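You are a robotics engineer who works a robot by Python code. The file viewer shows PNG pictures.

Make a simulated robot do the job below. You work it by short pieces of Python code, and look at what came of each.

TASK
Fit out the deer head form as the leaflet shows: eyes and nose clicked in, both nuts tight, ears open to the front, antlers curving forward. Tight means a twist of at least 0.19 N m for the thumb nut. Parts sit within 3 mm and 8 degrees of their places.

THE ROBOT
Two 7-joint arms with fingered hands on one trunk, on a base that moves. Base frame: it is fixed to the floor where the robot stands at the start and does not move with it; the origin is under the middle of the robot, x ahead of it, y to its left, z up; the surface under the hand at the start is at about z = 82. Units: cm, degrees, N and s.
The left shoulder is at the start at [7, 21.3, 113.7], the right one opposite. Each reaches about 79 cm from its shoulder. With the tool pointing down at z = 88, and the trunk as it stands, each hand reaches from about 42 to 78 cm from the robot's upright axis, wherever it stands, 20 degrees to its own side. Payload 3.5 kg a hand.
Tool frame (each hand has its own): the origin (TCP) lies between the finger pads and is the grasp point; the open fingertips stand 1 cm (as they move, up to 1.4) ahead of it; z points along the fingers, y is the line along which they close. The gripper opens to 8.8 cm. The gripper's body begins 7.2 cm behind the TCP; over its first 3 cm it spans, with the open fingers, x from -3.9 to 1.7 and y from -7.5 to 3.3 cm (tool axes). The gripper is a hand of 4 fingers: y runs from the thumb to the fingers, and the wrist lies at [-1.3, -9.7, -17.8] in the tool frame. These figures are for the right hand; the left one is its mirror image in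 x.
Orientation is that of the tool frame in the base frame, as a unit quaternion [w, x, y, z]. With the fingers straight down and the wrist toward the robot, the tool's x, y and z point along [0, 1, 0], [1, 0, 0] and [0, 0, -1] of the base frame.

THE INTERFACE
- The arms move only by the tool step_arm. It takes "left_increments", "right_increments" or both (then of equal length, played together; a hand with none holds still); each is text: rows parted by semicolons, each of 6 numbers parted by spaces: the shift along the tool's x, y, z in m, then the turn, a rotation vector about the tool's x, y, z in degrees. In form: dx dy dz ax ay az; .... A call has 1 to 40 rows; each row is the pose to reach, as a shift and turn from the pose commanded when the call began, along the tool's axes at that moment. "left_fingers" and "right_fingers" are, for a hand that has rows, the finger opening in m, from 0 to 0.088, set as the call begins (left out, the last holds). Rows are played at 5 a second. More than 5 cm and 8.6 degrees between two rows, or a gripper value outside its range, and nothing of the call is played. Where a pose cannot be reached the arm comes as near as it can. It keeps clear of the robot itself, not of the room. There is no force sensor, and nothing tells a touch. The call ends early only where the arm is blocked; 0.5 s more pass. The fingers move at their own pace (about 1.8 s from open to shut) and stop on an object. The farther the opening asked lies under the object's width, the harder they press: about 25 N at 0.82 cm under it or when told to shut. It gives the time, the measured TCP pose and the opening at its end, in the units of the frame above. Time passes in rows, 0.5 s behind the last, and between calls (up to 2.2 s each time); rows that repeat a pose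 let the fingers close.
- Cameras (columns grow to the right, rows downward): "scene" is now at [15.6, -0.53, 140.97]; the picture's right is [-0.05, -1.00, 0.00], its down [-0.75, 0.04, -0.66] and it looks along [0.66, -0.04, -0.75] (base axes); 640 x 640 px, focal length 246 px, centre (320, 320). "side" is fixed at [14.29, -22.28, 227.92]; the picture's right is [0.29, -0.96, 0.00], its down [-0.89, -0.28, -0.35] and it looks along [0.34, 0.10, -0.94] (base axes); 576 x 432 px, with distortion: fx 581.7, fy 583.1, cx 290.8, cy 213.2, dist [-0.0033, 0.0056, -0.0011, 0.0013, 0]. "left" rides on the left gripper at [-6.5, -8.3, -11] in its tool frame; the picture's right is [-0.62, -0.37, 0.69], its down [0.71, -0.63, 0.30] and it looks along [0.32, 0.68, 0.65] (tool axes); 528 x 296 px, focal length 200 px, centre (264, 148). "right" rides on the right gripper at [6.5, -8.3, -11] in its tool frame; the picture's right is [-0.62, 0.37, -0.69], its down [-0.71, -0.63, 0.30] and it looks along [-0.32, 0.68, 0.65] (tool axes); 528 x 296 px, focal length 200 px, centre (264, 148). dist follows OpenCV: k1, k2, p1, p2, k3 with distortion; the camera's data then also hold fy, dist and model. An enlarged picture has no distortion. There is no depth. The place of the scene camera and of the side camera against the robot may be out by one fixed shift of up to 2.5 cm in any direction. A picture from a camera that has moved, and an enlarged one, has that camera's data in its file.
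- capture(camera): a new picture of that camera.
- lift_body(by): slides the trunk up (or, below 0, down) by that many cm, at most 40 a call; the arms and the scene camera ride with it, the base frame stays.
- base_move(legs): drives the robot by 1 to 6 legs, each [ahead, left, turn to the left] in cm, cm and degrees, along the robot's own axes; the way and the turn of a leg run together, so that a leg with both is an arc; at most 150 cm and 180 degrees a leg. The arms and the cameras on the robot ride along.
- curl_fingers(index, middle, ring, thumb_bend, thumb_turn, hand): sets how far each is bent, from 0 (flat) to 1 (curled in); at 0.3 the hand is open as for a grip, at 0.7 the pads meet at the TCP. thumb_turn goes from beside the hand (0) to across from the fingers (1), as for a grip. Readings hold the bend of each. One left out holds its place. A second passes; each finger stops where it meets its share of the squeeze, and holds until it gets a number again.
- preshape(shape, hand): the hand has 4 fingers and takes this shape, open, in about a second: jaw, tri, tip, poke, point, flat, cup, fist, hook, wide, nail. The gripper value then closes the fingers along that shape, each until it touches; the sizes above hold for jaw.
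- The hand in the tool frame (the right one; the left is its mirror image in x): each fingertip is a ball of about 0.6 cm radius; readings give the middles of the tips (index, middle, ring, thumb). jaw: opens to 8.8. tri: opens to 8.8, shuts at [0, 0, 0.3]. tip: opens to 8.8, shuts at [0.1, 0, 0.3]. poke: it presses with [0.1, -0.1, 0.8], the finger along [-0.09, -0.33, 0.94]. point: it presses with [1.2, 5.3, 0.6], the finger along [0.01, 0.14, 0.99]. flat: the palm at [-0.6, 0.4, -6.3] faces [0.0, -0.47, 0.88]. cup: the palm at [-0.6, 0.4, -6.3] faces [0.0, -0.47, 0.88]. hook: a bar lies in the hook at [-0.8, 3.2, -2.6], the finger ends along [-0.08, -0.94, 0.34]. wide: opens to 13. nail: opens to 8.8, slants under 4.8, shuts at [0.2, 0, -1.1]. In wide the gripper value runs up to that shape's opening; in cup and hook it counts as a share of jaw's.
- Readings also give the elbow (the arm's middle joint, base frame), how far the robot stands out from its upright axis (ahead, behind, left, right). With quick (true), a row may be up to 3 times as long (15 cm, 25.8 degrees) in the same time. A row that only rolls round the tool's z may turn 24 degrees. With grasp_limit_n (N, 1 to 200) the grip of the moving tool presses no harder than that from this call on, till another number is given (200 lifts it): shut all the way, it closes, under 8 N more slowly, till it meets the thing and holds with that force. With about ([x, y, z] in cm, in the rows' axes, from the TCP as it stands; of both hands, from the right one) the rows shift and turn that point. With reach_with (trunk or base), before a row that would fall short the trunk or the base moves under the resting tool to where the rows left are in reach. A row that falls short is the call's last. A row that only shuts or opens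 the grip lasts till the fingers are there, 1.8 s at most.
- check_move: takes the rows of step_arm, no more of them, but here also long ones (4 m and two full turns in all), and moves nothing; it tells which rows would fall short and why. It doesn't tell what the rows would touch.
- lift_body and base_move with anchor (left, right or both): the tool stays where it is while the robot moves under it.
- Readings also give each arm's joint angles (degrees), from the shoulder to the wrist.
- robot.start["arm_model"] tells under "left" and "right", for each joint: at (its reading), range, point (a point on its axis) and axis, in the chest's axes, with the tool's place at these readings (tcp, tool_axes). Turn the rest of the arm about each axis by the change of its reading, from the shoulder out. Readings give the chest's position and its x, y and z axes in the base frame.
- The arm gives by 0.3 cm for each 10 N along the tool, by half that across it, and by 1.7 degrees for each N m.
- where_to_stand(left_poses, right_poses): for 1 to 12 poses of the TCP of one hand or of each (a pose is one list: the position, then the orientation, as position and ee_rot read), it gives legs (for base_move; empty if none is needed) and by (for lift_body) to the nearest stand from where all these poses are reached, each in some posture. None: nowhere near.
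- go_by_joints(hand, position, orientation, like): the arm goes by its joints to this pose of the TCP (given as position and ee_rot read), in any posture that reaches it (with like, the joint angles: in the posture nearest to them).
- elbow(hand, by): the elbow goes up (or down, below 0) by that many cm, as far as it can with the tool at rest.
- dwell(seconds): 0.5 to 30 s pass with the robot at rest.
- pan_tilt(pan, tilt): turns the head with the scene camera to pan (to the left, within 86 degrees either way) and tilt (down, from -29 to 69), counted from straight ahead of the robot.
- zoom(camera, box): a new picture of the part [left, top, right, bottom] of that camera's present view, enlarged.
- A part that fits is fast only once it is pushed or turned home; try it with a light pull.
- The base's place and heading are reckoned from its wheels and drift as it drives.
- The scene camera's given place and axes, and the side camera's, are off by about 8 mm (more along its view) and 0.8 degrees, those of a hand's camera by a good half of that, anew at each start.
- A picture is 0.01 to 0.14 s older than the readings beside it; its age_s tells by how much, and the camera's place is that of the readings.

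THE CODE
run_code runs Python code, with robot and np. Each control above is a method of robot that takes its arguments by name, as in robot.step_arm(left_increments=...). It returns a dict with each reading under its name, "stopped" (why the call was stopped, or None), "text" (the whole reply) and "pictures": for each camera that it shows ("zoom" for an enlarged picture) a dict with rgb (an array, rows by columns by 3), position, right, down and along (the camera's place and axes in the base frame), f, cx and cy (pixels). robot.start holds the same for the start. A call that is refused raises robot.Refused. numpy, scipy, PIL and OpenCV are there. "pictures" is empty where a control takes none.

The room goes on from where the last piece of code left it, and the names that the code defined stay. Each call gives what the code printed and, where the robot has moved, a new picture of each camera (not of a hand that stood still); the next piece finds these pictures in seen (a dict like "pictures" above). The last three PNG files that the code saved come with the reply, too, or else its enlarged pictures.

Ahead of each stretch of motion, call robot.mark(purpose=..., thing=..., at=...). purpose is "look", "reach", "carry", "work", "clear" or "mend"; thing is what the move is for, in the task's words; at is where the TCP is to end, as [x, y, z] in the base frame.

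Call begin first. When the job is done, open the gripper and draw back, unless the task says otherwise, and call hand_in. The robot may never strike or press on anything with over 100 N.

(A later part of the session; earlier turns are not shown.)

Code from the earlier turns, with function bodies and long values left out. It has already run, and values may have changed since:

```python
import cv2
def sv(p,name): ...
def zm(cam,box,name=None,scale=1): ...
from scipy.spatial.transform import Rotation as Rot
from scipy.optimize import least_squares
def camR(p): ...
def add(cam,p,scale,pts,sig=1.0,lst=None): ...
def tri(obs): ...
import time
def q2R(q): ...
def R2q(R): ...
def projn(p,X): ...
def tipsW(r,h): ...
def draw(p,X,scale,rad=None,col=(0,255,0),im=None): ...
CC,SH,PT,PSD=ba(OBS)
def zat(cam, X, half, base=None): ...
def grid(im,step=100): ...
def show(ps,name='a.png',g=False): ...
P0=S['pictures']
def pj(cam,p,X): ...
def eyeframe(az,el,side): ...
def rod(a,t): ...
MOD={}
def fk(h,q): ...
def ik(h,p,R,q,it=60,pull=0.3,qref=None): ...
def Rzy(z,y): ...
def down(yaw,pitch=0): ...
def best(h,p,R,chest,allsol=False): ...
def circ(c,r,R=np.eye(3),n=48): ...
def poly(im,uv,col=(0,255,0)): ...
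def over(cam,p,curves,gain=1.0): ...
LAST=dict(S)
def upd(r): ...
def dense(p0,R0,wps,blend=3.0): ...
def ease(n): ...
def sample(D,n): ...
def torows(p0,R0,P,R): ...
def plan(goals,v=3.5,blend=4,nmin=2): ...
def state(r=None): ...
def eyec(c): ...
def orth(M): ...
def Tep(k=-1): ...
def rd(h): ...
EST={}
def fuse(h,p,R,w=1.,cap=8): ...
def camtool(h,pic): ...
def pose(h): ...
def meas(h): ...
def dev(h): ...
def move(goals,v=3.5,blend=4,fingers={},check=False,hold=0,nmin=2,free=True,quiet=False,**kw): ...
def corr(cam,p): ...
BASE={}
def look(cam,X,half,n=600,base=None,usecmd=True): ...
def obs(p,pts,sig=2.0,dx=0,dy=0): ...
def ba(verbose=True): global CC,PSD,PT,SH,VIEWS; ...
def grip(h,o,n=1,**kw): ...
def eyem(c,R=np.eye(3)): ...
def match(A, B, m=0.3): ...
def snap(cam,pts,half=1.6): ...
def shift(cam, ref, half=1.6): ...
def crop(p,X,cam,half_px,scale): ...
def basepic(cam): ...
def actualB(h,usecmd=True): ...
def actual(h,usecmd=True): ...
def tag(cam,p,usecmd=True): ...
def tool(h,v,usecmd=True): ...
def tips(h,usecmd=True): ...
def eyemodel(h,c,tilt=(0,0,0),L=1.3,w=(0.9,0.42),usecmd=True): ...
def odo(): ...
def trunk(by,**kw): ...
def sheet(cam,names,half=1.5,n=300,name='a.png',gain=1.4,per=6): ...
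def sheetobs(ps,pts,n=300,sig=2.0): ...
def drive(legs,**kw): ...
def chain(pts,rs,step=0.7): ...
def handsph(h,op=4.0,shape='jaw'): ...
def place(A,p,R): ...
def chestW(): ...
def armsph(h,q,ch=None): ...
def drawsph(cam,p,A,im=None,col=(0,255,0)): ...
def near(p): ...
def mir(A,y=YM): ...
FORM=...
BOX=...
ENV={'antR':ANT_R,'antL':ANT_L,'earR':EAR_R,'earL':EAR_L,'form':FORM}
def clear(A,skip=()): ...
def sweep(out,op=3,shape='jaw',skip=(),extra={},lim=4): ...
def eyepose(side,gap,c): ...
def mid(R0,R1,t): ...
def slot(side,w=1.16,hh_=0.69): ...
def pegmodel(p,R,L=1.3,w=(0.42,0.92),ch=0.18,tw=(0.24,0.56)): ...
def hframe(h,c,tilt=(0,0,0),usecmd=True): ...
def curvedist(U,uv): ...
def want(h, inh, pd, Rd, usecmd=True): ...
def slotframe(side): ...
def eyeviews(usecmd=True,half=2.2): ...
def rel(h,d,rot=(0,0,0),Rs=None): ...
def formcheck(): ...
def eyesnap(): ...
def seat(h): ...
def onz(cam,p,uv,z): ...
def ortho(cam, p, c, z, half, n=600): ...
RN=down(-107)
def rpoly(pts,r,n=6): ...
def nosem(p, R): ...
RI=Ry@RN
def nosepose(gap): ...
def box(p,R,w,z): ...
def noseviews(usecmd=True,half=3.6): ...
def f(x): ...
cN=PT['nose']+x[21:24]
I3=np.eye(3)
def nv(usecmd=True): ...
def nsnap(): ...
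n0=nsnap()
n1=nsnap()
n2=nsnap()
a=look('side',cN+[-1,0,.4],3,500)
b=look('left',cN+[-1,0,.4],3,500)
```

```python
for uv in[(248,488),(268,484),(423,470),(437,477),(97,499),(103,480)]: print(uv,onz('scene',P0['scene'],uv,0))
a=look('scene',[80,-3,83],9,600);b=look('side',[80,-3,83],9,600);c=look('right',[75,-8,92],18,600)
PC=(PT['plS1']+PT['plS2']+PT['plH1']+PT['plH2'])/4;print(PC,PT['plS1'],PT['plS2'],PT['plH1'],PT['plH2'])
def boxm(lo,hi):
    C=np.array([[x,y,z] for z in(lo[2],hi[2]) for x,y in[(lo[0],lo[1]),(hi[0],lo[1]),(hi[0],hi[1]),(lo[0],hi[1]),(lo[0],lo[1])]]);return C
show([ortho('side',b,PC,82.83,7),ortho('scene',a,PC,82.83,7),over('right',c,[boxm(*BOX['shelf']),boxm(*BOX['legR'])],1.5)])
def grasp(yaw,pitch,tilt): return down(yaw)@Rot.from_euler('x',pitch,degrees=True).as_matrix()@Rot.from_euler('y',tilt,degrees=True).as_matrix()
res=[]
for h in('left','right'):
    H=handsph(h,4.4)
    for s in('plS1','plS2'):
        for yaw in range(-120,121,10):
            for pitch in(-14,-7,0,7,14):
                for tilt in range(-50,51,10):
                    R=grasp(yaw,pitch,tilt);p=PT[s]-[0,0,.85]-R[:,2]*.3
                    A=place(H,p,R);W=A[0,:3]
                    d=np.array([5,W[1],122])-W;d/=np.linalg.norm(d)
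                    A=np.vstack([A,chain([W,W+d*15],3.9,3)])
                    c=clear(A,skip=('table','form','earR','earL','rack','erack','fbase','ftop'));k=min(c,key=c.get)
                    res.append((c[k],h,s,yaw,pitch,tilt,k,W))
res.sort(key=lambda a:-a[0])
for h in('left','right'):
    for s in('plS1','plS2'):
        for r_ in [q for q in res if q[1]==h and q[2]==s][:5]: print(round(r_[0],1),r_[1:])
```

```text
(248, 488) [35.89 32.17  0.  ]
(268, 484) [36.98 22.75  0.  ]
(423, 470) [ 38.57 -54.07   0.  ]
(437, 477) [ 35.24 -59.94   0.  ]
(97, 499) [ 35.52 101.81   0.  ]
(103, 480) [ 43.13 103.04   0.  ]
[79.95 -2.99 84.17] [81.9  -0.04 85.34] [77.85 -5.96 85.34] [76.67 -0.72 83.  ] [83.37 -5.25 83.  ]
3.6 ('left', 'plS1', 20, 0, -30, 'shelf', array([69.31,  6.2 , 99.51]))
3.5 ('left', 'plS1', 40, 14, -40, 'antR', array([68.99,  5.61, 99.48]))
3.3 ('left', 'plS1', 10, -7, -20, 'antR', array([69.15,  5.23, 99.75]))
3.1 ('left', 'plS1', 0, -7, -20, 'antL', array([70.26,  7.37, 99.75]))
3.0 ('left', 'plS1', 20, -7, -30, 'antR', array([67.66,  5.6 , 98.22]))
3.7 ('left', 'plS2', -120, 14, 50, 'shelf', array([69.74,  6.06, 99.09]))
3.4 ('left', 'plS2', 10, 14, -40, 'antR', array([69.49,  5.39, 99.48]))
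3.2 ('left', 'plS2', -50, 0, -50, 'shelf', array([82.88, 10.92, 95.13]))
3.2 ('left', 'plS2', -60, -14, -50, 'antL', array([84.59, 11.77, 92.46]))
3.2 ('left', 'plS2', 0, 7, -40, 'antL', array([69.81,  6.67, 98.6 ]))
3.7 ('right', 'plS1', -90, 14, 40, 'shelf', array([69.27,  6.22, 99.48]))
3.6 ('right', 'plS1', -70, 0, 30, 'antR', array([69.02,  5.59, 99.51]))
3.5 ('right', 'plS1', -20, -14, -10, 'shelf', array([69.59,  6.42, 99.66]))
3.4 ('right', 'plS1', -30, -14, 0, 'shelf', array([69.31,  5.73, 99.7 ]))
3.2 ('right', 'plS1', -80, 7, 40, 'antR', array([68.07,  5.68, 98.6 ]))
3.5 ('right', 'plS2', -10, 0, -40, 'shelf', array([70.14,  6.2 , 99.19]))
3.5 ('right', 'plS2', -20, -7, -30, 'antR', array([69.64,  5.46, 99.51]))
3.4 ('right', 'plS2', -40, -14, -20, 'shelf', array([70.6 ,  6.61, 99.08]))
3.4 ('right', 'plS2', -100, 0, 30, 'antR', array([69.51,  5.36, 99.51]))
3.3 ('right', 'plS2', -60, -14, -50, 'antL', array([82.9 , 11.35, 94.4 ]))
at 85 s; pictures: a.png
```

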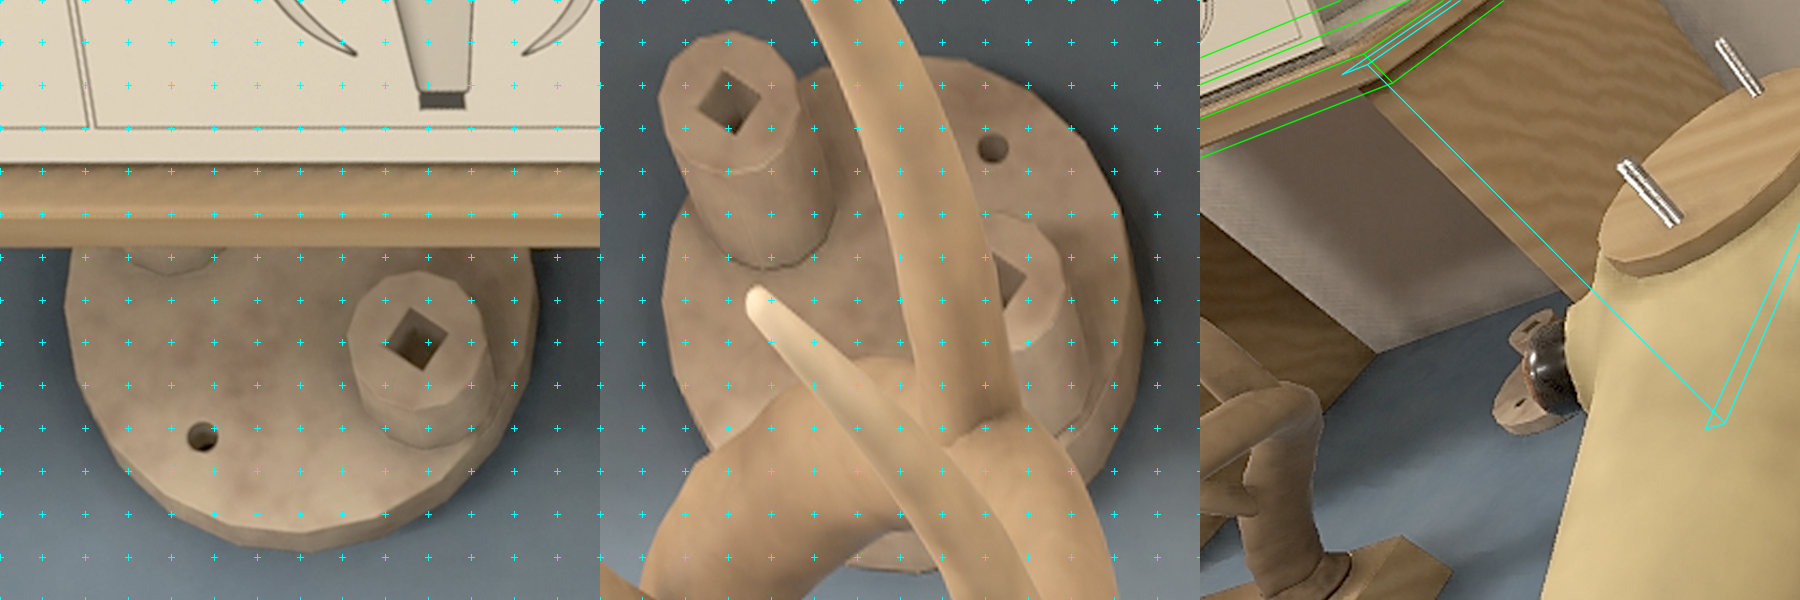

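```python
YF=-36.62
ENV['form']=np.vstack([FORM+[0,.06,0,0],[[39,YF,95.8,2.4]]])
PLATE_ON=np.vstack([chain([[60.7,YF+3.55,104],[60.7,YF+3.55,105]],1.7),chain([[60.7,YF-3.55,104],[60.7,YF-3.55,105]],1.7),np.c_[circ([60.7,YF,103.2],4.8,n=20),np.full(21,.8)]])
def sdist(A,skip=(),env=None):
    d=np.full(len(A),99.)
    for k,B in (ENV if env is None else env).items():
        if k not in skip: d=np.minimum(d,(np.linalg.norm(A[:,None,:3]-B[None,:,:3],axis=2)-B[None,:,3]).min(1))
    for k,(lo,hi) in BOX.items():
        if k not in skip:
            q=np.maximum(lo-A[:,:3],A[:,:3]-hi);d=np.minimum(d,np.linalg.norm(np.maximum(q,0),axis=1)+np.minimum(q.max(1),0))
    return d-A[:,3]
TA=np.linspace(0,1,8)[:,None]
def body(h,q,ch,H,Rc=np.eye(3)):
    t,R,pts,_=fk(h,q);pts=pts@Rc.T+ch;t=Rc@t+ch;R=Rc@R
    arm=np.vstack([np.c_[pts[2]*(1-TA)+pts[3]*TA,np.full(8,4.9)],np.c_[pts[3]*(1-TA)+pts[4]*TA,[4.8,4.6,4.3,4.1,4.1,4,3.9,3.9]],np.r_[(pts[4]+pts[5])/2,3.5]])
    return t,R,np.vstack([place(H,t,R),arm])
def coarse(h,op,shape='jaw'):
    H=handsph(h,op,shape);keep=[0]
    for i in range(1,len(H)):
        if not any(np.linalg.norm(H[i,:3]-H[j,:3])+H[i,3]<H[j,3]+0.75 for j in keep): keep.append(i)
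    return H[keep]
def gsolve(h,X,ch,q0,op=4.4,maxpitch=10,maxtilt=45,want_c=4,env=None,skip=('table',),yawfix=None):
    H=coarse(h,op);lo,hi=MOD[h]['rng'].T;ch=np.array(ch,float)
    def f(q):
        t,R,A=body(h,q,ch,H);d=sdist(A,skip,env)
        m=np.minimum(q-lo,hi-q);tilt=np.degrees(np.arccos(-R[2,2]));pitch=np.degrees(np.arcsin(R[2,1]))
        low=np.maximum(0,X[2]-0.9-(A[:,2]-A[:,3]))
        return np.r_[(t+R[:,2]*.3-X)*5,max(0,abs(pitch)-maxpitch),max(0,tilt-maxtilt),np.maximum(0,want_c-d)*.8,np.maximum(0,20-m)*.12,tilt*.02,pitch*.03,low*3]
    r=least_squares(f,np.clip(q0,lo+1,hi-1),bounds=(lo,hi),x_scale=20,max_nfev=40);q=r.x
    t,R,A=body(h,q,ch,H)
    return dict(cost=round(r.cost,2),q=np.round(q),err=round(np.linalg.norm(t+R[:,2]*.3-X),2),clear=round(sdist(A,skip,env).min(),1),margin=round(np.minimum(q-lo,hi-q).min()),yaw=round(np.degrees(np.arctan2(R[1,1],R[0,1]))),pitch=round(np.degrees(np.arcsin(R[2,1]))),tilt=round(np.degrees(np.arcsin(R[2,0]))),R=R,W=np.round(A[0,:3]),elb=np.round(A[-9,:3]))
def gbest(h,X,ch,**kw):
    seeds=[[85,10,0,40,0,-20,0],[90,15,60,45,40,-20,-60],[85,10,-40,40,-30,-10,40],[80,10,30,40,0,0,80],[80,10,30,40,0,0,-100]]
    return min((gsolve(h,np.array(X,float),ch,s,**kw) for s in seeds),key=lambda d:d['cost'])
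def pr(d): print('   ',{k:(v.tolist() if hasattr(v,'tolist') else v) for k,v in d.items() if k!='R'})
t0=time.time()
ENV2=dict(ENV,plate=PLATE_ON)
for ch in([12,-15,118],[16,-15,122],[16,-22,120]):
    print(ch)
    for s in('plS1','plS2'): pr(gbest('left',PT[s]-[0,0,1.0],ch))
    for s in('nut1','nut2'): pr(gbest('right',PT[s]-[0,0,.6],ch,op=3.6,maxpitch=3,env=ENV2))
print(time.time()-t0)
```

```text
[12, -15, 118]
    {'cost': 0.42, 'q': [81.0, 27.0, 69.0, 64.0, 19.0, 22.0, -35.0], 'err': 0.07, 'clear': 3.6, 'margin': 50, 'yaw': 18, 'pitch': 10, 'tilt': -24, 'W': [68.0, 4.0, 99.0], 'elb': [46.0, 17.0, 113.0]}
    {'cost': 2.07, 'q': [90.0, 18.0, 37.0, 54.0, -16.0, -29.0, -127.0], 'err': 0.04, 'clear': 2.5, 'margin': 41, 'yaw': -103, 'pitch': 0, 'tilt': 37, 'W': [70.0, 6.0, 100.0], 'elb': [47.0, 14.0, 116.0]}
    {'cost': 40.07, 'q': [90.0, -15.0, 4.0, 47.0, 22.0, 8.0, 78.0], 'err': 0.58, 'clear': -1.4, 'margin': 8, 'yaw': -54, 'pitch': -4, 'tilt': 45, 'W': [68.0, -24.0, 96.0], 'elb': [47.0, -28.0, 115.0]}
    {'cost': 22.21, 'q': [88.0, 7.0, 48.0, 35.0, 35.0, -9.0, -54.0], 'err': 0.4, 'clear': -0.4, 'margin': 30, 'yaw': 8, 'pitch': -4, 'tilt': -6, 'W': [73.0, -34.0, 102.0], 'elb': [48.0, -38.0, 115.0]}
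[16, -15, 122]
    {'cost': 0.63, 'q': [84.0, 28.0, 51.0, 73.0, 6.0, 28.0, -23.0], 'err': 0.09, 'clear': 3.5, 'margin': 51, 'yaw': 19, 'pitch': 10, 'tilt': -26, 'W': [67.0, 5.0, 98.0], 'elb': [50.0, 18.0, 118.0]}
    {'cost': 3.08, 'q': [82.0, 16.0, 26.0, 45.0, -31.0, -25.0, -31.0], 'err': 0.11, 'clear': 2.3, 'margin': 39, 'yaw': -33, 'pitch': 9, 'tilt': -27, 'W': [73.0, 9.0, 98.0], 'elb': [51.0, 13.0, 116.0]}
    {'cost': 21.61, 'q': [69.0, -23.0, -99.0, 31.0, -35.0, 26.0, 76.0], 'err': 0.45, 'clear': 0.8, 'margin': 0, 'yaw': 22, 'pitch': 4, 'tilt': 2, 'W': [75.0, -29.0, 101.0], 'elb': [49.0, -27.0, 113.0]}
    {'cost': 1.96, 'q': [90.0, -9.0, 13.0, 44.0, 39.0, -15.0, 39.0], 'err': 0.08, 'clear': 2.6, 'margin': 14, 'yaw': -51, 'pitch': -3, 'tilt': 7, 'W': [74.0, -29.0, 101.0], 'elb': [52.0, -31.0, 119.0]}
[16, -22, 120]
    {'cost': 0.33, 'q': [73.0, 42.0, 81.0, 75.0, 17.0, 25.0, -49.0], 'err': 0.06, 'clear': 3.7, 'margin': 65, 'yaw': 18, 'pitch': 9, 'tilt': -22, 'W': [68.0, 4.0, 99.0], 'elb': [45.0, 17.0, 113.0]}
    {'cost': 2.76, 'q': [81.0, 27.0, 44.0, 45.0, -16.0, -41.0, -54.0], 'err': 0.08, 'clear': 2.3, 'margin': 43, 'yaw': -39, 'pitch': 10, 'tilt': -25, 'W': [74.0, 9.0, 98.0], 'elb': [49.0, 11.0, 114.0]}
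    {'cost': 36.67, 'q': [82.0, -2.0, 49.0, 33.0, 19.0, -10.0, -46.0], 'err': 0.72, 'clear': -0.8, 'margin': 21, 'yaw': 19, 'pitch': 3, 'tilt': 8, 'W': [75.0, -30.0, 101.0], 'elb': [52.0, -40.0, 114.0]}
    {'cost': 2.87, 'q': [79.0, 19.0, 64.0, 41.0, 16.0, -39.0, -155.0], 'err': 0.14, 'clear': 2.5, 'margin': 17, 'yaw': 105, 'pitch': -1, 'tilt': -32, 'W': [76.0, -45.0, 99.0], 'elb': [51.0, -50.0, 113.0]}
21.05498743057251
at 85 s; pictures: none, as the robot has not moved
```

```python
print([k for k in BASE if k[0] in('left','right')])
ks=[k for k in BASE if k[0]=='left' and abs(k[1]-65)<.1]+[k for k in BASE if k[0]=='left' and abs(k[1]-43.7)<.1]
ims=[]
for k in ks:
    p=dict(BASE[k]);p['ep']=1;q=dict(p);q['rgb']=cv2.resize(p['rgb'],None,fx=1.8,fy=1.8,interpolation=cv2.INTER_CUBIC);q['f']*=1.8;q['cx']*=1.8;q['cy']*=1.8
    c=np.array([0.3,-25,0])
    cur=[np.array([c+[x,y,z] for z in(20,40,60,80,100)]) for x,y in[(0,8),(5,8),(10,8),(0,-8),(5,-8),(10,-8)]]+[circ(c+[0,0,z],26) for z in(22,)]
    ims.append(over('left',q,cur,1.5))
show(ims)
p=BASE[ks[0]];print(p['position'])
def trip(lst):
    A=np.zeros((3,3));b=np.zeros(3)
    for cam,p,uv in lst:
        q=corr(cam,p);d=camR(q)@np.array([(uv[0]-q['cx'])/q['f'],(uv[1]-q['cy'])/q['f'],1]);d/=np.linalg.norm(d);P=np.eye(3)-np.outer(d,d);A+=P;b+=P@q['position']
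    return np.linalg.solve(A,b)
```

```text
[('left', 10.2), ('left', 11.3), ('left', 12.0), ('right', 12.0), ('left', 15.2), ('left', 16.3), ('left', 17.2), ('left', 19.6), ('right', 19.6), ('left', 24.0), ('right', 24.0), ('left', 25.4), ('right', 25.4), ('left', 27.1), ('left', 28.0), ('left', 29.4), ('right', 29.4), ('right', 34.1), ('left', 34.1), ('right', 35.4), ('right', 37.6), ('left', 37.6), ('right', 39.2), ('right', 41.2), ('left', 41.2), ('left', 43.7), ('right', 43.7), ('left', 50.0), ('right', 50.0), ('left', 51.3), ('right', 51.3), ('left', 52.8), ('right', 52.8), ('left', 54.5), ('right', 54.5), ('left', 65.0), ('left', 68.5), ('left', 70.0), ('left', 77.5), ('left', 78.9), ('left', 80.5), ('left', 82.2), ('left', 84.6), ('right', 84.6)]
[ 32.06  15.78 101.92]
at 85 s; pictures: a.png
```

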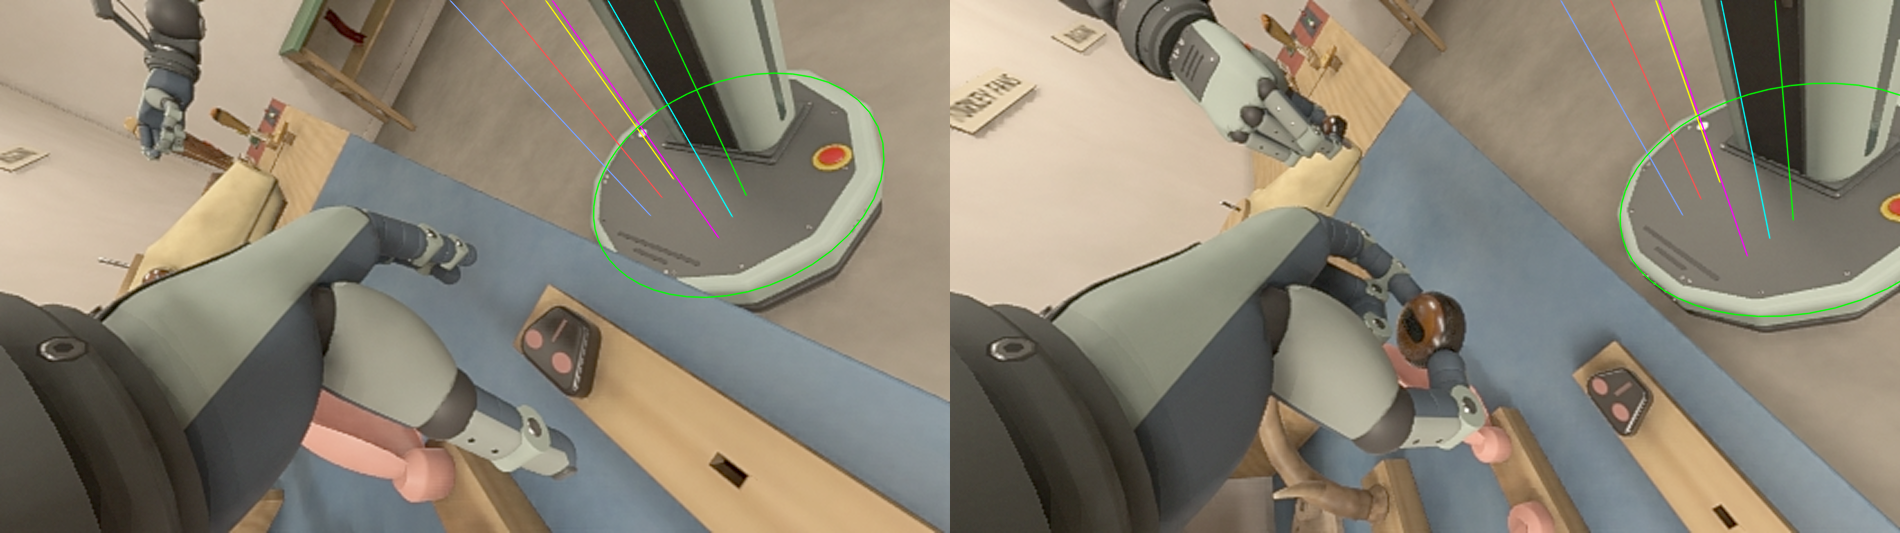

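```python
t0=time.time()
for ch in([20,-6,122],[20,-14,122],[20,-14,116],[22,-10,126],[21,-22,122]):
    print(ch)
    pr(gbest('left',PT['plS1']-[0,0,1.0],ch))
    for s in('nut1','nut2'): pr(gbest('right',PT[s]-[0,0,.6],ch,op=3.6,maxpitch=3,env=ENV2))
print(time.time()-t0)
```

```text
[20, -6, 122]
    {'cost': 2.12, 'q': [94.0, 7.0, 28.0, 83.0, 7.0, 44.0, 16.0], 'err': 0.15, 'clear': 3.0, 'margin': 30, 'yaw': 25, 'pitch': 10, 'tilt': -35, 'W': [66.0, 6.0, 97.0], 'elb': [56.0, 17.0, 122.0]}
    {'cost': 7.34, 'q': [83.0, -11.0, -55.0, 48.0, -48.0, 24.0, 35.0], 'err': 0.31, 'clear': 2.3, 'margin': 12, 'yaw': 16, 'pitch': 3, 'tilt': 15, 'W': [76.0, -31.0, 100.0], 'elb': [56.0, -24.0, 117.0]}
    {'cost': 0.27, 'q': [96.0, 18.0, 33.0, 68.0, 38.0, 10.0, 4.0], 'err': 0.02, 'clear': 3.3, 'margin': 41, 'yaw': -35, 'pitch': -3, 'tilt': 3, 'W': [73.0, -30.0, 101.0], 'elb': [55.0, -35.0, 123.0]}
[20, -14, 122]
    {'cost': 1.29, 'q': [92.0, 24.0, 34.0, 86.0, -1.0, 38.0, -7.0], 'err': 0.12, 'clear': 3.2, 'margin': 47, 'yaw': 22, 'pitch': 10, 'tilt': -31, 'W': [67.0, 5.0, 97.0], 'elb': [54.0, 18.0, 121.0]}
    {'cost': 9.39, 'q': [92.0, -12.0, -24.0, 54.0, -32.0, 7.0, 14.0], 'err': 0.32, 'clear': 2.1, 'margin': 11, 'yaw': 19, 'pitch': 3, 'tilt': 12, 'W': [76.0, -31.0, 100.0], 'elb': [56.0, -30.0, 120.0]}
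    {'cost': 1.2, 'q': [94.0, -4.0, -28.0, 60.0, -40.0, 4.0, 7.0], 'err': 0.1, 'clear': 2.7, 'margin': 19, 'yaw': 18, 'pitch': -3, 'tilt': 10, 'W': [75.0, -40.0, 101.0], 'elb': [56.0, -35.0, 122.0]}
[20, -14, 116]
    {'cost': 1.36, 'q': [105.0, 24.0, 29.0, 94.0, 3.0, 37.0, 1.0], 'err': 0.13, 'clear': 3.1, 'margin': 47, 'yaw': 22, 'pitch': 10, 'tilt': -32, 'W': [67.0, 5.0, 97.0], 'elb': [54.0, 18.0, 121.0]}
    {'cost': 10.32, 'q': [103.0, -12.0, -19.0, 64.0, -33.0, 4.0, 11.0], 'err': 0.32, 'clear': 2.1, 'margin': 11, 'yaw': 19, 'pitch': 2, 'tilt': 11, 'W': [76.0, -31.0, 100.0], 'elb': [56.0, -30.0, 120.0]}
    {'cost': 0.83, 'q': [95.0, 30.0, 40.0, 60.0, -2.0, -43.0, -136.0], 'err': 0.06, 'clear': 2.9, 'margin': 36, 'yaw': 104, 'pitch': -1, 'tilt': -26, 'W': [77.0, -44.0, 100.0], 'elb': [53.0, -49.0, 116.0]}
[22, -10, 126]
    {'cost': 2.34, 'q': [87.0, 15.0, 30.0, 83.0, -4.0, 46.0, 2.0], 'err': 0.15, 'clear': 2.8, 'margin': 38, 'yaw': 25, 'pitch': 10, 'tilt': -34, 'W': [66.0, 5.0, 97.0], 'elb': [57.0, 18.0, 122.0]}
    {'cost': 6.91, 'q': [84.0, -9.0, -32.0, 52.0, -39.0, 16.0, 20.0], 'err': 0.32, 'clear': 2.4, 'margin': 14, 'yaw': 15, 'pitch': 3, 'tilt': 17, 'W': [76.0, -32.0, 99.0], 'elb': [58.0, -28.0, 121.0]}
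    {'cost': 0.84, 'q': [88.0, -3.0, -35.0, 59.0, -42.0, 11.0, 8.0], 'err': 0.08, 'clear': 2.9, 'margin': 20, 'yaw': 17, 'pitch': -3, 'tilt': 8, 'W': [75.0, -39.0, 101.0], 'elb': [58.0, -31.0, 123.0]}
[21, -22, 122]
    {'cost': 1.65, 'q': [92.0, 39.0, 35.0, 81.0, -11.0, 13.0, -36.0], 'err': 0.07, 'clear': 2.5, 'margin': 62, 'yaw': 3, 'pitch': 10, 'tilt': -24, 'W': [69.0, 8.0, 99.0], 'elb': [52.0, 17.0, 120.0]}
    {'cost': 11.41, 'q': [94.0, -13.0, -1.0, 55.0, -14.0, -0.0, 3.0], 'err': 0.34, 'clear': 2.0, 'margin': 10, 'yaw': 19, 'pitch': 2, 'tilt': 11, 'W': [76.0, -31.0, 100.0], 'elb': [57.0, -37.0, 121.0]}
    {'cost': 0.0, 'q': [83.0, 12.0, 39.0, 38.0, 1.0, -50.0, -104.0], 'err': 0.0, 'clear': 4.0, 'margin': 35, 'yaw': 87, 'pitch': 0, 'tilt': -4, 'W': [81.0, -43.0, 101.0], 'elb': [56.0, -47.0, 116.0]}
31.469584941864014
at 85 s; pictures: none, as the robot has not moved
```

```python
res=[]
H=coarse('right',4.4)
for s in('plS2',):
    for yaw in range(-150,181,10):
        for pitch in(-12,0,12):
            for tilt in range(-80,81,10):
                R=grasp(yaw,pitch,tilt);p=PT[s]-[0,0,.9]-R[:,2]*.3
                A=place(H,p,R);W=A[0,:3]
                if W[1]>-4 or (A[:,2]-A[:,3]).min()<82.9: continue
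                bestc=-9
                for E in([45,-24,100],[45,-22,112],[50,-28,95]):
                    d=np.array(E)-W;d/=np.linalg.norm(d);c=sdist(np.vstack([A,chain([W,W+d*26],4.1,3)]),('table',)).min();bestc=max(bestc,c)
                res.append((round(bestc,1),yaw,pitch,tilt,np.round(W)))
res.sort(key=lambda a:-a[0]);print(*res[:6],sep='\n')
Rz=lambda a:Rot.from_euler('z',a,degrees=True).as_matrix()
Rg=grasp(18,8,-25);print(Rg[:,1],Rg[:,0]);
for sg in(1,-1):
    R=grasp(18,8*sg,-25);print(sg,PT['plS1']+R@[1.3,-9.7,-17.8])
for ch in([20,-11,121],[20,-11,127],[14,-16,121],[14,-16,127],[12,-22,121],[12,-22,127],[16,-24,127],[8,-26,125]):
    print(ch,best('left',[60.7,-33.07,105.3],Rz(34)@Rg,np.array(ch)),best('left',[60.7,-33.07,110],Rz(34)@Rg,np.array(ch)))
```

```text
(np.float64(0.6), 90, 0, -50, array([ 65., -16.,  97.]))
(np.float64(0.5), 10, 0, 10, array([ 69., -12., 102.]))
(np.float64(0.3), 20, 0, 0, array([ 69., -11., 103.]))
(np.float64(-0.1), 0, 0, 10, array([ 68., -10., 102.]))
(np.float64(-0.2), -10, 0, 20, array([ 67., -12., 101.]))
(np.float64(-0.2), 0, 0, 20, array([ 68., -13., 101.]))
[ 0.94  0.31 -0.14] [-0.34  0.84 -0.42]
1 [ 72.14   5.93 102.12]
-1 [68.02  4.59 99.42]
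[20, -11, 121] None None
[20, -11, 127] None None
[14, -16, 121] None None
[14, -16, 127] None None
[12, -22, 121] None (0, array([138., -23.,  62.,  82.,  69., -18.,  72.]), array([ 37., -15., 139.]))
[12, -22, 127] None None
[16, -24, 127] (0, array([125., -23.,  61.,  96.,  71.,  -1.,  88.]), array([ 45., -17., 141.])) (2, array([133., -21.,  63.,  98.,  69.,  -8.,  86.]), array([ 43., -16., 144.]))
[8, -26, 125] (5, array([122., -18.,  56.,  83.,  67.,  -2.,  70.]), array([ 39., -16., 138.])) (6, array([129., -17.,  57.,  84.,  67.,  -9.,  69.]), array([ 37., -16., 141.]))
at 85 s; pictures: none, as the robot has not moved
```

```python
PLC=np.r_[PC[:2],81.95];PYAW=np.degrees(np.arctan2(*(PT['plH2']-PT['plH1'])[[1,0]]));print(PYAW)
PLATE=np.vstack([np.c_[circ([0,0,.55],4.9,n=16)[:-1],np.full(16,.75)],[[0,3.55,2.2,1.8],[0,-3.55,2.2,1.8],[0,0,.8,.8]]])  # plate frame: origin under its middle
def pathopt(h,ch,q0,pend,Rend,held,N=9,op=4.4,env=None,wc=3.5,via=None,wR=1.):
    H=np.vstack([coarse(h,op),held]) if held is not None else coarse(h,op);lo,hi=MOD[h]['rng'].T;ch=np.array(ch,float)
    t0,R0,_=body(h,q0,ch,H);Q=[];q=q0
    D=dense(t0,R0,[(t0+[0,0,2],R0)]+(via or [])+[(pend,Rend)],1)
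    for i in np.linspace(0,599,N+1)[1:].astype(int): q=ik(h,D[0][i]-ch,D[1][i].as_matrix(),q,20,pull=.05)[0];Q.append(q)
    def f(x):
        Q=np.vstack([q0,x.reshape(-1,7)]);out=[];T=[t0];prev=body(h,q0,ch,H)[2]
        for k in range(1,N+1):
            t,R,A=body(h,Q[k],ch,H);T.append(t)
            out.append(np.maximum(0,wc-sdist(A,('table',),env))*.6);out.append(np.maximum(0,wc-sdist((A+prev)/2,('table',),env))*.6);prev=A
            out.append(np.maximum(0,83.3+min(k-1,2)*.6-(A[:,2]-A[:,3]))*2);out.append(np.maximum(0,20-np.minimum(Q[k]-lo,hi-Q[k]))*.1)
            out.append(Rot.from_matrix(R@R0.T).as_rotvec()*1.5*wR)
        T=np.array(T);out+=[np.diff(T,axis=0).ravel()*.25,np.diff(T,2,axis=0).ravel()*.4,np.diff(Q,axis=0).ravel()*.04,(T[-1]-pend)*1.,Rot.from_matrix(R@Rend.T).as_rotvec()*6]
        return np.concatenate(out)
    x0=np.array(Q).ravel();m=len(f(x0))
    r=least_squares(f,x0,x_scale=10,max_nfev=14);Q=np.vstack([q0,r.x.reshape(-1,7)]);W=[]
    for q in Q:
        t,R,A=body(h,q,ch,H);W.append((t,R));c=clear(A,('table',));k=min(c,key=c.get)
        print(np.round(t,1),np.round(np.degrees(Rot.from_matrix(R@R0.T).as_rotvec())),np.round(q),'elb',np.round(A[-9,:3]),k,round(c[k],1))
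    return W,Q
t0=time.time()
CH=np.array([19,-12,120.7]);Rg=grasp(20,-7,-28);XG=PT['plS1']-[0,0,1.0];pg=XG-Rg[:,2]*.3
qg=ik('left',pg-CH,Rg,[92,24,34,86,-1,38,-7],30,pull=.05)[0]
PW=place(PLATE,PLC,Rz(PYAW));held=np.c_[(PW[:,:3]-pg)@Rg,PW[:,3]]
WP,QP=pathopt('left',CH,qg,np.array([54,4,116.]),Rz(10)@Rg,held,via=[(np.array([73,7,92.]),Rg),(np.array([66,8,102.]),Rg)])
print(time.time()-t0)
```

```text
-34.039694139404176
[81.8  0.1 84.6] [0. 0. 0.] [94. 22. 38. 83.  9. 32. -5.] elb [ 54.  18. 121.] shelf 1.6
[78.8  3.  87.9] [ 2. -3.  5.] [101.  28.  38.  98.  14.  43.  -1.] elb [ 53.  21. 124.] antL 3.5
[75.9  5.8 91.1] [ 7. -1.  6.] [109.  32.  37. 108.  26.  45.   3.] elb [ 51.  23. 127.] shelf 3.0
[72.7  8.2 94.1] [4. 2. 9.] [116.  39.  38. 117.  34.  43.   9.] elb [ 48.  27. 129.] antR 2.8
[69.1  9.2 97. ] [-16.  11.  20.] [122.  54.  41. 125.  37.  32.  22.] elb [ 43.  32. 129.] antL 2.9
[ 65.7   8.7 100. ] [-22.  20.  20.] [129.  61.  44. 129.  45.  18.  27.] elb [ 40.  34. 129.] shelf 3.2
[ 62.8   7.7 103.4] [-11.  27.  10.] [136.  57.  48. 128.  55.   2.  22.] elb [ 39.  33. 132.] shelf 3.3
[ 60.4   6.5 107.4] [-4. 31.  4.] [142.  52.  53. 128.  62. -11.  19.] elb [ 39.  31. 136.] shelf 4.7
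[ 57.8   5.2 111.6] [-3. 32.  2.] [149.  51.  57. 131.  66. -19.  23.] elb [ 38.  31. 138.] antR 6.5
[ 54.9   4.  115.9] [ 1. 19.  2.] [157.  51.  68. 143.  71. -18.  34.] elb [ 35.  31. 139.] antR 7.1
24.4092218875885
at 85 s; pictures: none, as the robot has not moved
```

```python
Rg=grasp(22,-10,-31);print(Rg[:,1],Rg[:,0])
def bestW(h,p,R,st):
    Rc=Rz(st[3]);ch=np.array(st[:3],float);return best(h,Rc.T@(np.array(p)-ch),Rc.T@R,np.zeros(3))
def rollrange(h,p,st,seed):
    Rc=Rz(st[3]);ch=np.array(st[:3],float);out=[]
    q0,e,m,_=ik(h,Rc.T@(np.array(p)-ch),Rc.T@down(60),seed,40)
    if e>.3: return None
    for d in(-12,12):
        q=q0;y=60
        while abs(y-60)<220:
            q,e,m,_=ik(h,Rc.T@(np.array(p)-ch),Rc.T@down(y+d),q,12,pull=.1)
            if e>.3 or m<2: break
            y+=d
        out.append(y)
    return out
for st in([14,-26,127,0],[14,-26,127,-20],[18,-25,127,-20],[18,-25,127,-35],[21,-23,127,-25],[8,-30,127,0],[8,-30,127,-15],[21,-22,127,0]):
    print(st,bestW('left',[60.7,-33.07,105.3],Rz(34)@Rg,st),[rollrange('right',[x,YF,105],st,[130,30,60,110,40,-20,-60]) for x in(56.7,64.7)])
```

```text
[0.91 0.37 0.17] [-0.24  0.83 -0.51]
[14, -26, 127, 0] None [[-168, 204], [-84, 228]]
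[14, -26, 127, -20] (0, array([127., -23.,  45., 113.,  79.,  -3., 115.]), array([29.,  8., 14.])) [[-48, 168], [-36, 120]]
[18, -25, 127, -20] None [[-48, 168], [-48, 156]]
[18, -25, 127, -35] (3, array([130., -20.,  43., 130.,  76., -11., 136.]), array([29.,  9., 16.])) [[-24, 132], [-12, 96]]
[21, -23, 127, -25] None [[-48, 168], [-48, 156]]
[8, -30, 127, 0] None [[-72, 216], [-48, 132]]
[8, -30, 127, -15] (5, array([125., -18.,  39., 106.,  74.,   5., 102.]), array([31., 10., 14.])) [[-36, 144], [-24, 96]]
[21, -22, 127, 0] None [[60, 156], [-168, 192]]
at 85 s; pictures: none, as the robot has not moved
```

```python
for st in([4,-42,127,0],[2,-46,127,0],[8,-38,127,0],[8,-34,127,-15],[6,-36,127,-15],[4,-38,127,-10]):
    print(st,bestW('left',[60.7,-33.07,105.3],Rz(34)@Rg,st),bestW('left',[60.7,-33.07,110],Rz(34)@Rg,st))
for ch in([20,-11,120.7],[20,-9,120.7]):
    pr(gbest('right',PT['nut1']-[0,0,.6],ch,op=3.6,maxpitch=3,maxtilt=30,want_c=3))
    pr(gsolve('left',PT['plS1']-[0,0,1.05],ch,[92,24,34,86,-1,38,-7]))
a=look('scene',PT['nut1']-[0,0,.7],2.2,500);b=look('side',PT['nut1']-[0,0,.7],2.2,500)
n1=PT['nut1'];print(n1,PT['nut2'])
m=[circ(n1,1.25),circ(n1-[0,0,1.2],1.25),circ(n1-[0,0,1.7],.7)]
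show([over(p['cam'],p,m,2) for p in(a,b)]+[over('scene',a,[],2.5)])
```

```text
[4, -42, 127, 0] (14, array([121.,  -9.,  39., 102.,  68.,  21.,  81.]), array([33., 15., 13.])) (15, array([129.,  -8.,  41., 104.,  67.,  15.,  79.]), array([31., 15., 17.]))
[2, -46, 127, 0] (21, array([121.,  -2.,  36., 101.,  63.,  24.,  75.]), array([33., 18., 13.])) (21, array([128.,  -1.,  38., 104.,  63.,  19.,  72.]), array([31., 19., 17.]))
[8, -38, 127, 0] (6, array([123., -17.,  44., 105.,  73.,  16.,  92.]), array([31., 11., 13.])) (8, array([131., -15.,  46., 108.,  72.,  10.,  88.]), array([29., 12., 17.]))
[8, -34, 127, -15] (9, array([126., -14.,  36., 115.,  72.,   9., 105.]), array([31., 12., 15.])) (11, array([135., -12.,  38., 117.,  71.,   5., 101.]), array([28., 14., 19.]))
[6, -36, 127, -15] (13, array([126., -10.,  32., 114.,  70.,  13., 102.]), array([31., 14., 15.])) (15, array([135.,  -8.,  35., 117.,  68.,   8.,  97.]), array([29., 15., 19.]))
[4, -38, 127, -10] (14, array([124.,  -9.,  34., 107.,  68.,  16.,  92.]), array([32., 15., 14.])) (16, array([132.,  -7.,  36., 110.,  67.,  11.,  89.]), array([30., 16., 18.]))
    {'cost': 0.95, 'q': [94.0, -5.0, -17.0, 54.0, -33.0, 2.0, 2.0], 'err': 0.08, 'clear': 2.1, 'margin': 18, 'yaw': 23, 'pitch': 3, 'tilt': 10, 'W': [77.0, -31.0, 100.0], 'elb': [56.0, -30.0, 120.0]}
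    {'cost': 1.72, 'q': [96.0, 17.0, 29.0, 87.0, 1.0, 41.0, 4.0], 'err': 0.14, 'clear': 3.1, 'margin': 40, 'yaw': 24, 'pitch': 10, 'tilt': -33, 'W': [66.0, 5.0, 97.0], 'elb': [55.0, 18.0, 121.0]}
    {'cost': 0.88, 'q': [93.0, -4.0, -22.0, 53.0, -38.0, 4.0, 5.0], 'err': 0.08, 'clear': 2.1, 'margin': 19, 'yaw': 23, 'pitch': 3, 'tilt': 11, 'W': [77.0, -31.0, 100.0], 'elb': [56.0, -29.0, 120.0]}
    {'cost': 1.93, 'q': [96.0, 13.0, 29.0, 86.0, 4.0, 42.0, 10.0], 'err': 0.15, 'clear': 3.0, 'margin': 36, 'yaw': 24, 'pitch': 10, 'tilt': -34, 'W': [66.0, 5.0, 97.0], 'elb': [56.0, 18.0, 121.0]}
[ 84.8  -22.76  83.56] [ 81.74 -33.26  83.56]
at 85 s; pictures: a.png
```

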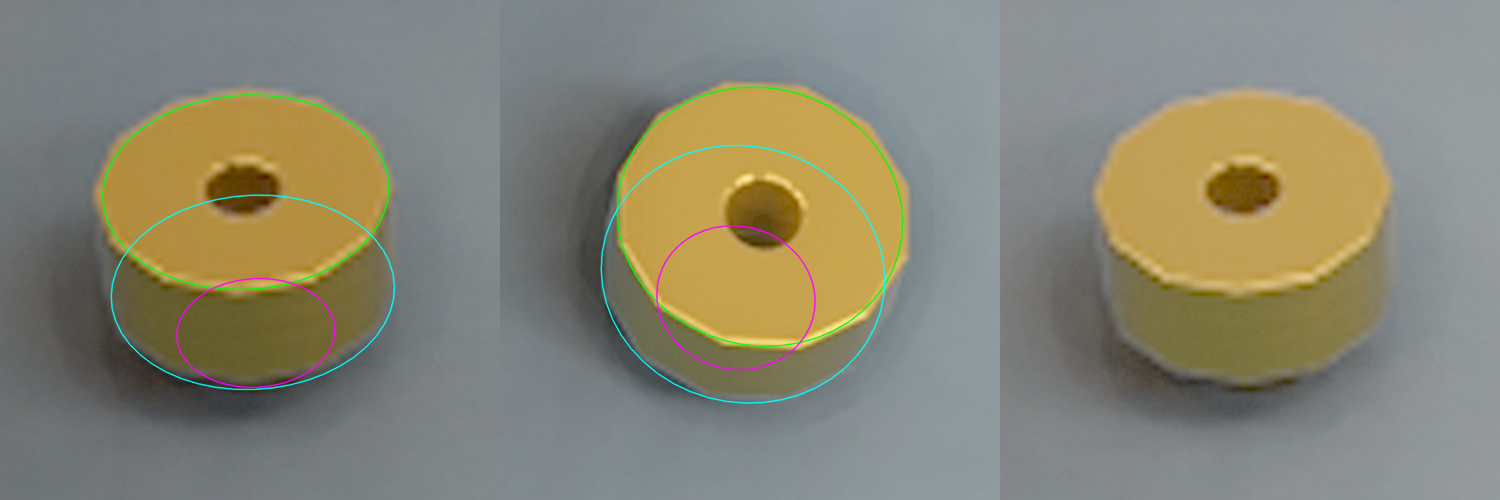

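```python
def toq(h,p,R,seed,pull=.05,ch=None):
    c,Rc=chestW() if ch is None else ch;q,e,m,_=ik(h,Rc.T@(np.array(p,float)-c),Rc.T@R,seed,40,pull=pull);return q,round(e,2),round(m)
def jway(h,qa,qb,n=5):
    c,Rc=chestW();out=[]
    for t in np.linspace(0,1,n+1)[1:]:
        p,R,_,_=fk(h,np.array(qa)*(1-t)+np.array(qb)*t);out.append((Rc@p+c,Rc@R))
    return out
def curq(h): return np.array(LAST[h+'_joint angles'])
Rg=grasp(22,-10,-31);RE=Rot.from_euler('y',25,degrees=True).as_matrix()@Rg
back=rel('left',[-4.2,0,0],Rs=I3);qa=toq('left',*back,curq('left'))[0]
pe=np.array([39.5,-6.5,116]);qb=toq('left',pe,RE,[142,52,53,128,62,-11,19]);print(qb)
wl=jway('left',qa,qb[0],5)[:-1];print([np.round(w[0]) for w in wl])
RNUT=grasp(23,0,10);print(RNUT[:,0],RNUT[:,2])
G={'left':[back]+wl+[(pe,RE)],'right':[([49,-49,114],mid(pose('right')[1],RNUT,.5)),([55,-42,116],RNUT)]}
o=move(G,check=True,v=3.5);sweep(o,5)
```

```text
(array([153.53,  55.4 ,  64.46, 133.87,  72.31, -16.92,  20.68]), np.float64(0.0), 10)
[array([ 43., -29.,  95.]), array([ 48., -20.,  98.]), array([ 48., -13., 103.]), array([ 45.,  -8., 110.])]
[-0.38  0.91  0.17] [-0.07  0.16 -0.98]
26 rows left hand would fall short: row 10, 11, 12, 13, 14, 15, 16, 17, 18, 19, 20, 21, 22, 23, 24, 25, 26 (row 10: joint 3, 5 at its end (1 is at the shoulder); short by 1.7 cm and 6.0 degrees; another posture of the arm reaches the last pose; with reach_with the robot looks for a place from which the rows are in reach)
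left fingertips at the last pose, as now bent (base frame): [[41.5, -6.1, 115.3], [41.0, -4.9, 114.8], [38.1, -2.4, 120.2], [36.5, -7.3, 116.4]]
right fingertips at the last pose, as now bent (base frame): [[57.3, -40.9, 117.0], [55.1, -43.2, 119.7], [55.4, -44.7, 120.3], [52.4, -43.0, 117.1]]
left joint margin 0 last q [  93.   53.  144.  144.  -61.  115. -148.] err 59.91 {'antR': (1.7, 14), 'form': (-2.9, 3)}
right joint margin 12 last q [129.  45.  70.  95.  58. -17. -51.] err 0.0 {}
arm-arm 12.8
at 85 s; pictures: scene, side
```

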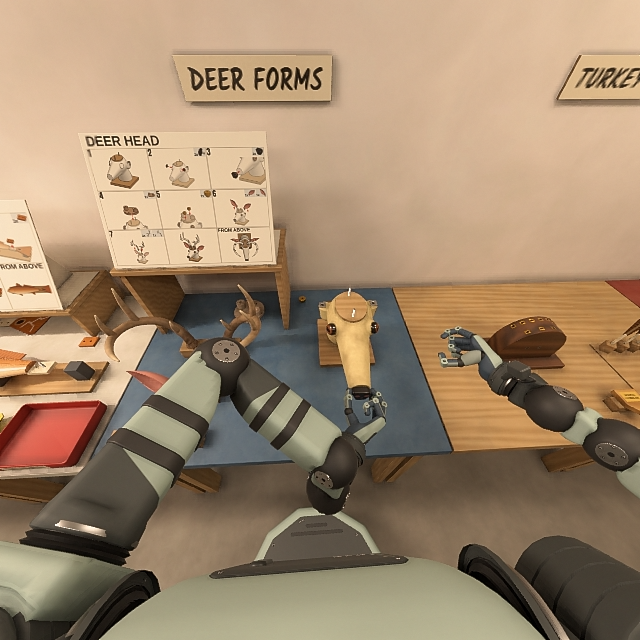

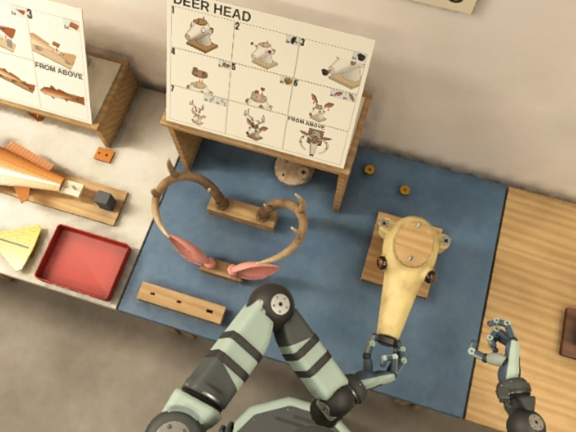

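```python
G['left']=[back,([35,-29,96.5],mid(RN,RI,.68)),([38,-21,99],mid(RN,RI,.22)),([41,-16,107],down(-55)),([41,-10,113],down(-5)),(pe,RE)]
o=move(G,check=True,v=3.5);sweep(o,5)
```

```text
29 rows left hand would fall short: row 6, 7, 8, 9, 10, 11, 12, 13, 14, 15, 16, 17, 18, 19, 20, 21, 22, 23, 24, 25, 26, 27, 28, 29 (row 6: the arm can't take that pose from this posture; short by 1.6 cm and 7.0 degrees; another posture of the arm reaches the last pose; with reach_with the robot looks for a place from which the rows are in reach)
left fingertips at the last pose, as now bent (base frame): [[41.5, -6.1, 115.3], [41.0, -4.9, 114.8], [38.1, -2.4, 120.2], [36.5, -7.3, 116.4]]
right fingertips at the last pose, as now bent (base frame): [[57.3, -40.9, 117.0], [55.1, -43.2, 119.7], [55.4, -44.7, 120.3], [52.4, -43.0, 117.1]]
left joint margin 0 last q [149.  56.  70. 134.  76. -16.  20.] err 0.0 {'form': (0.2, 0)}
right joint margin 12 last q [129.  45.  70.  95.  58. -17. -51.] err 0.0 {}
arm-arm 12.9
at 85 s; pictures: scene, side
```

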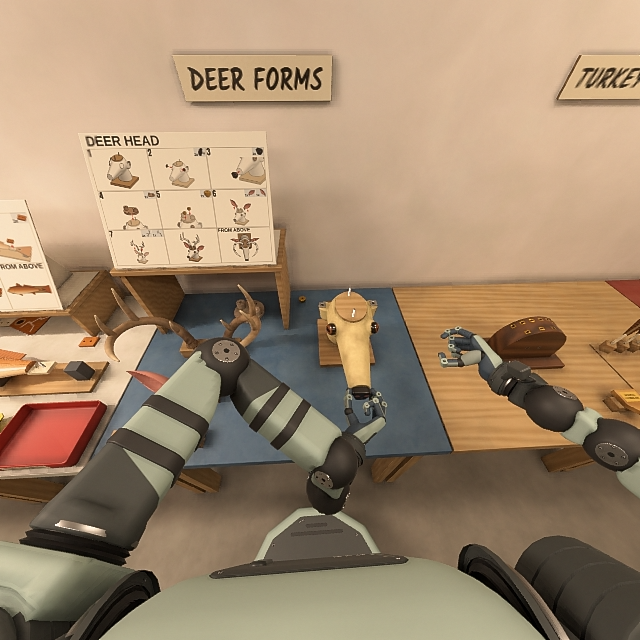

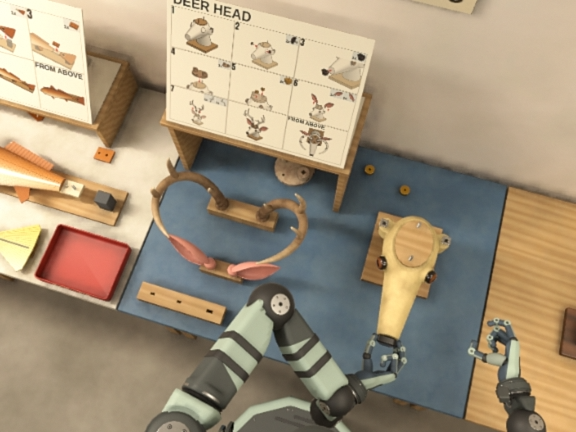

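```python
def qtrace(h,P,R,step=2):
    c,Rc=chestW();q=curq(h)
    for i,(p,Q) in enumerate(zip(P,R)):
        q,e,m,pts=ik(h,Rc.T@(p-c),Rc.T@Q,q,14,pull=0.05)
        if i%step==0: print(i+1,np.round(p),np.round(q),round(e,1),np.round(Rc@pts[3]+c))
qtrace('left',o['left'][0][:14],o['left'][1][:14])
def chk(G,v=3.5,blend=4):
    out,n=plan(G,v,blend);r=robot.check_move(**{h+'_increments':torows(*pose(h),*out[h]) for h in out});t=r['text'].split('\n')[0]
    import re;print(n,'rows:',re.sub(r'(row \d+)(, \d+)+',r'\1..',t)[:230]);return out
for w in ([([35,-30,95],mid(RN,RI,.72)),([37,-20,93],mid(RN,RI,.22))],[([35.5,-31,95],mid(RN,RI,.6)),([39,-24,95],mid(RN,RI,.15))],[([34.5,-34,95],mid(RN,RI,.65)),([37,-27,95],mid(RN,RI,.2))]):
    G['left']=[back]+w+[([41,-17,105],down(-60)),([41,-10,113],down(-5)),(pe,RE)];o=chk(G);sweep(o,5)
```

```text
1 [ 37. -37.  96.] [  79.  -10.   63.  119.   63.  101. -113.] 0.0 [ 35. -11. 114.]
3 [ 35. -34.  96.] [  74.   -0.   71.  130.   57.   98. -125.] 0.0 [ 35.  -7. 112.]
5 [ 35. -30.  96.] [  58.   23.   93.  140.   42.   79. -157.] 0.0 [ 31.   5. 106.]
7 [ 36. -26.  97.] [  80.   25.   94.  142.   71.   48. -109.] 0.0 [ 35.   6. 116.]
9 [ 37. -23.  98.] [  86.   37.   97.  136.   61.   19. -115.] 0.0 [ 32.  12. 119.]
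11 [ 38. -21. 100.] [  91.   43.   96.  129.   59.    0. -112.] 0.0 [ 30.  14. 121.]
13 [ 39. -19. 102.] [ 96.  47.  95. 130.  58.  -1. -96.] 0.0 [ 29.  16. 123.]
29 rows: every row is in reach
left joint margin 4 last q [149.  56.  70. 134.  76. -16.  20.] err 0.0 {'form': (0.2, 0)}
right joint margin 12 last q [129.  45.  70.  95.  58. -17. -51.] err 0.0 {}
arm-arm 12.9
30 rows: left hand would fall short: row 7.. (row 7: joint 5, 7 at its end (1 is at the shoulder); short by 1.5 cm and 8.0 degrees; another posture of the arm reaches the last pose; with reach_with the robot looks for a place from which th
left joint margin 0 last q [149.  56.  71. 134.  76. -16.  20.] err 0.0 {'form': (-0.0, 5)}
right joint margin 12 last q [129.  45.  70.  95.  58. -17. -51.] err 0.0 {}
arm-arm 12.8
30 rows: left hand would fall short: row 7.. (row 7: joint 7 at its end (1 is at the shoulder); short by 1.2 cm and 7.0 degrees; another posture of the arm reaches the last pose; with reach_with the robot looks for a place from which the r
left joint margin 0 last q [ 101.   58.  136.  144.  -66.  115. -147.] err 62.85 {'form': (-0.1, 6)}
right joint margin 12 last q [129.  45.  70.  95.  58. -17. -51.] err 0.0 {}
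arm-arm 12.8
at 85 s; pictures: scene, side
```

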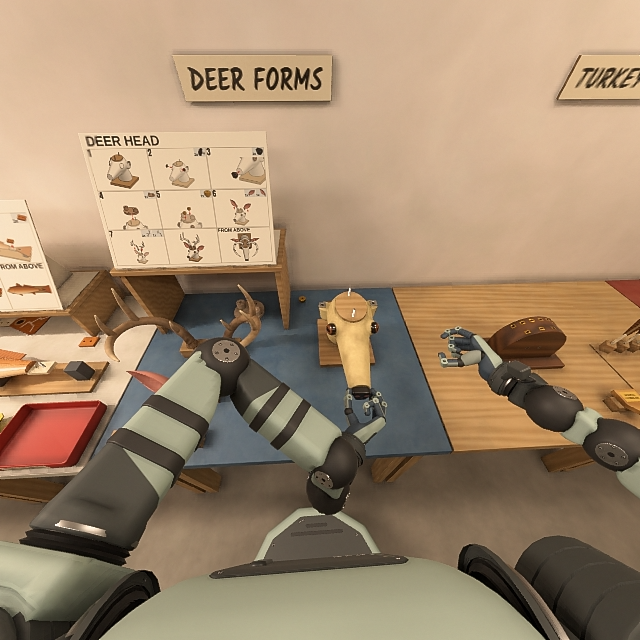

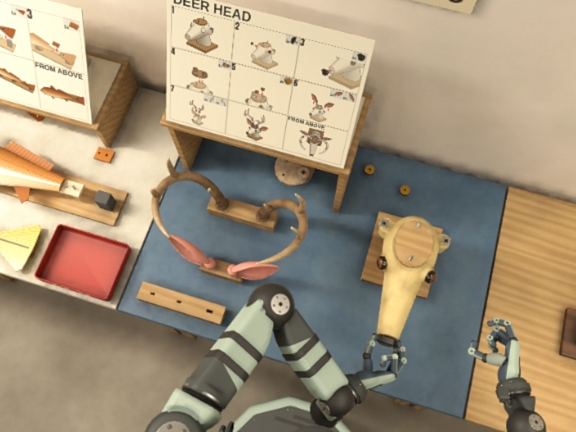

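```python
robot.mark(purpose='clear',thing='nose',at=[34.6,-36.5,96.3])
grip('left',5.6)
robot.mark(purpose='reach',thing='plate',at=[81.8,0.1,84.6])
G['left']=[back,([35,-30,95],mid(RN,RI,.72)),([37,-20,93],mid(RN,RI,.22)),([41,-17,105],down(-60)),([41,-10,113],down(-5)),(pe,RE)]
r=move(G,v=3.5,fingers={'left':4.6})
state()
if not r['stopped']:
    upd(robot.preshape(shape='tri',hand='right'))
    for h in EST:
        A=np.vstack([place(handsph(h,8),*pose(h)),armsph(h,curq(h))]);print(h,[round(float(sdist(A+np.r_[20*t,14*t,0,0]).min()),1) for t in np.linspace(0,1,6)])
```

```text
left open 5.76 tips [[-0.71, 3.4, 0.42], [0.73, 3.44, 0.47], [2.13, -0.64, -4.71], [0.15, -3.53, 0.32]] dev [-0.05 -0.01 -0.01] [0.21 0.31 0.02] None
left 29 rows; at [ 39.5  -6.5 116. ] dev(tool) [ 0.09 -0.03  0.09] [ 0.02 -0.11  0.18] open 4.66
right 29 rows; at [ 55. -42. 116.] dev(tool) [-0.03  0.12 -0.1 ] [ 0.29 -0.01 -0.16] open 4.1
left [ 39.49  -6.5  115.99] z [-0.057, -0.422, -0.905] y [0.901, 0.369, -0.228] open 4.66 q [150.2, 56.7, 70.3, 134.8, 75.7, -16.8, 21.4] elb [16.57, 19.65, 136.33]
right [ 55.03 -42.   116.02] z [-0.069, 0.159, -0.985] y [0.92, 0.391, -0.001] open 4.1 q [131.6, 44.6, 66.8, 94.9, 55.9, -18.4, -49.9] elb [24.85, -64.96, 134.77]
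t 92.8 stopped None base [-0.3, -24.79, 0.6] chest [0.21, -25.0, 120.56]
left [11.0, 10.6, 11.2, 12.8, 10.2, 6.2]
right [10.5, 9.7, 9.9, 10.0, 10.0, 7.2]
at 94 s; pictures: scene, right, left, side
```

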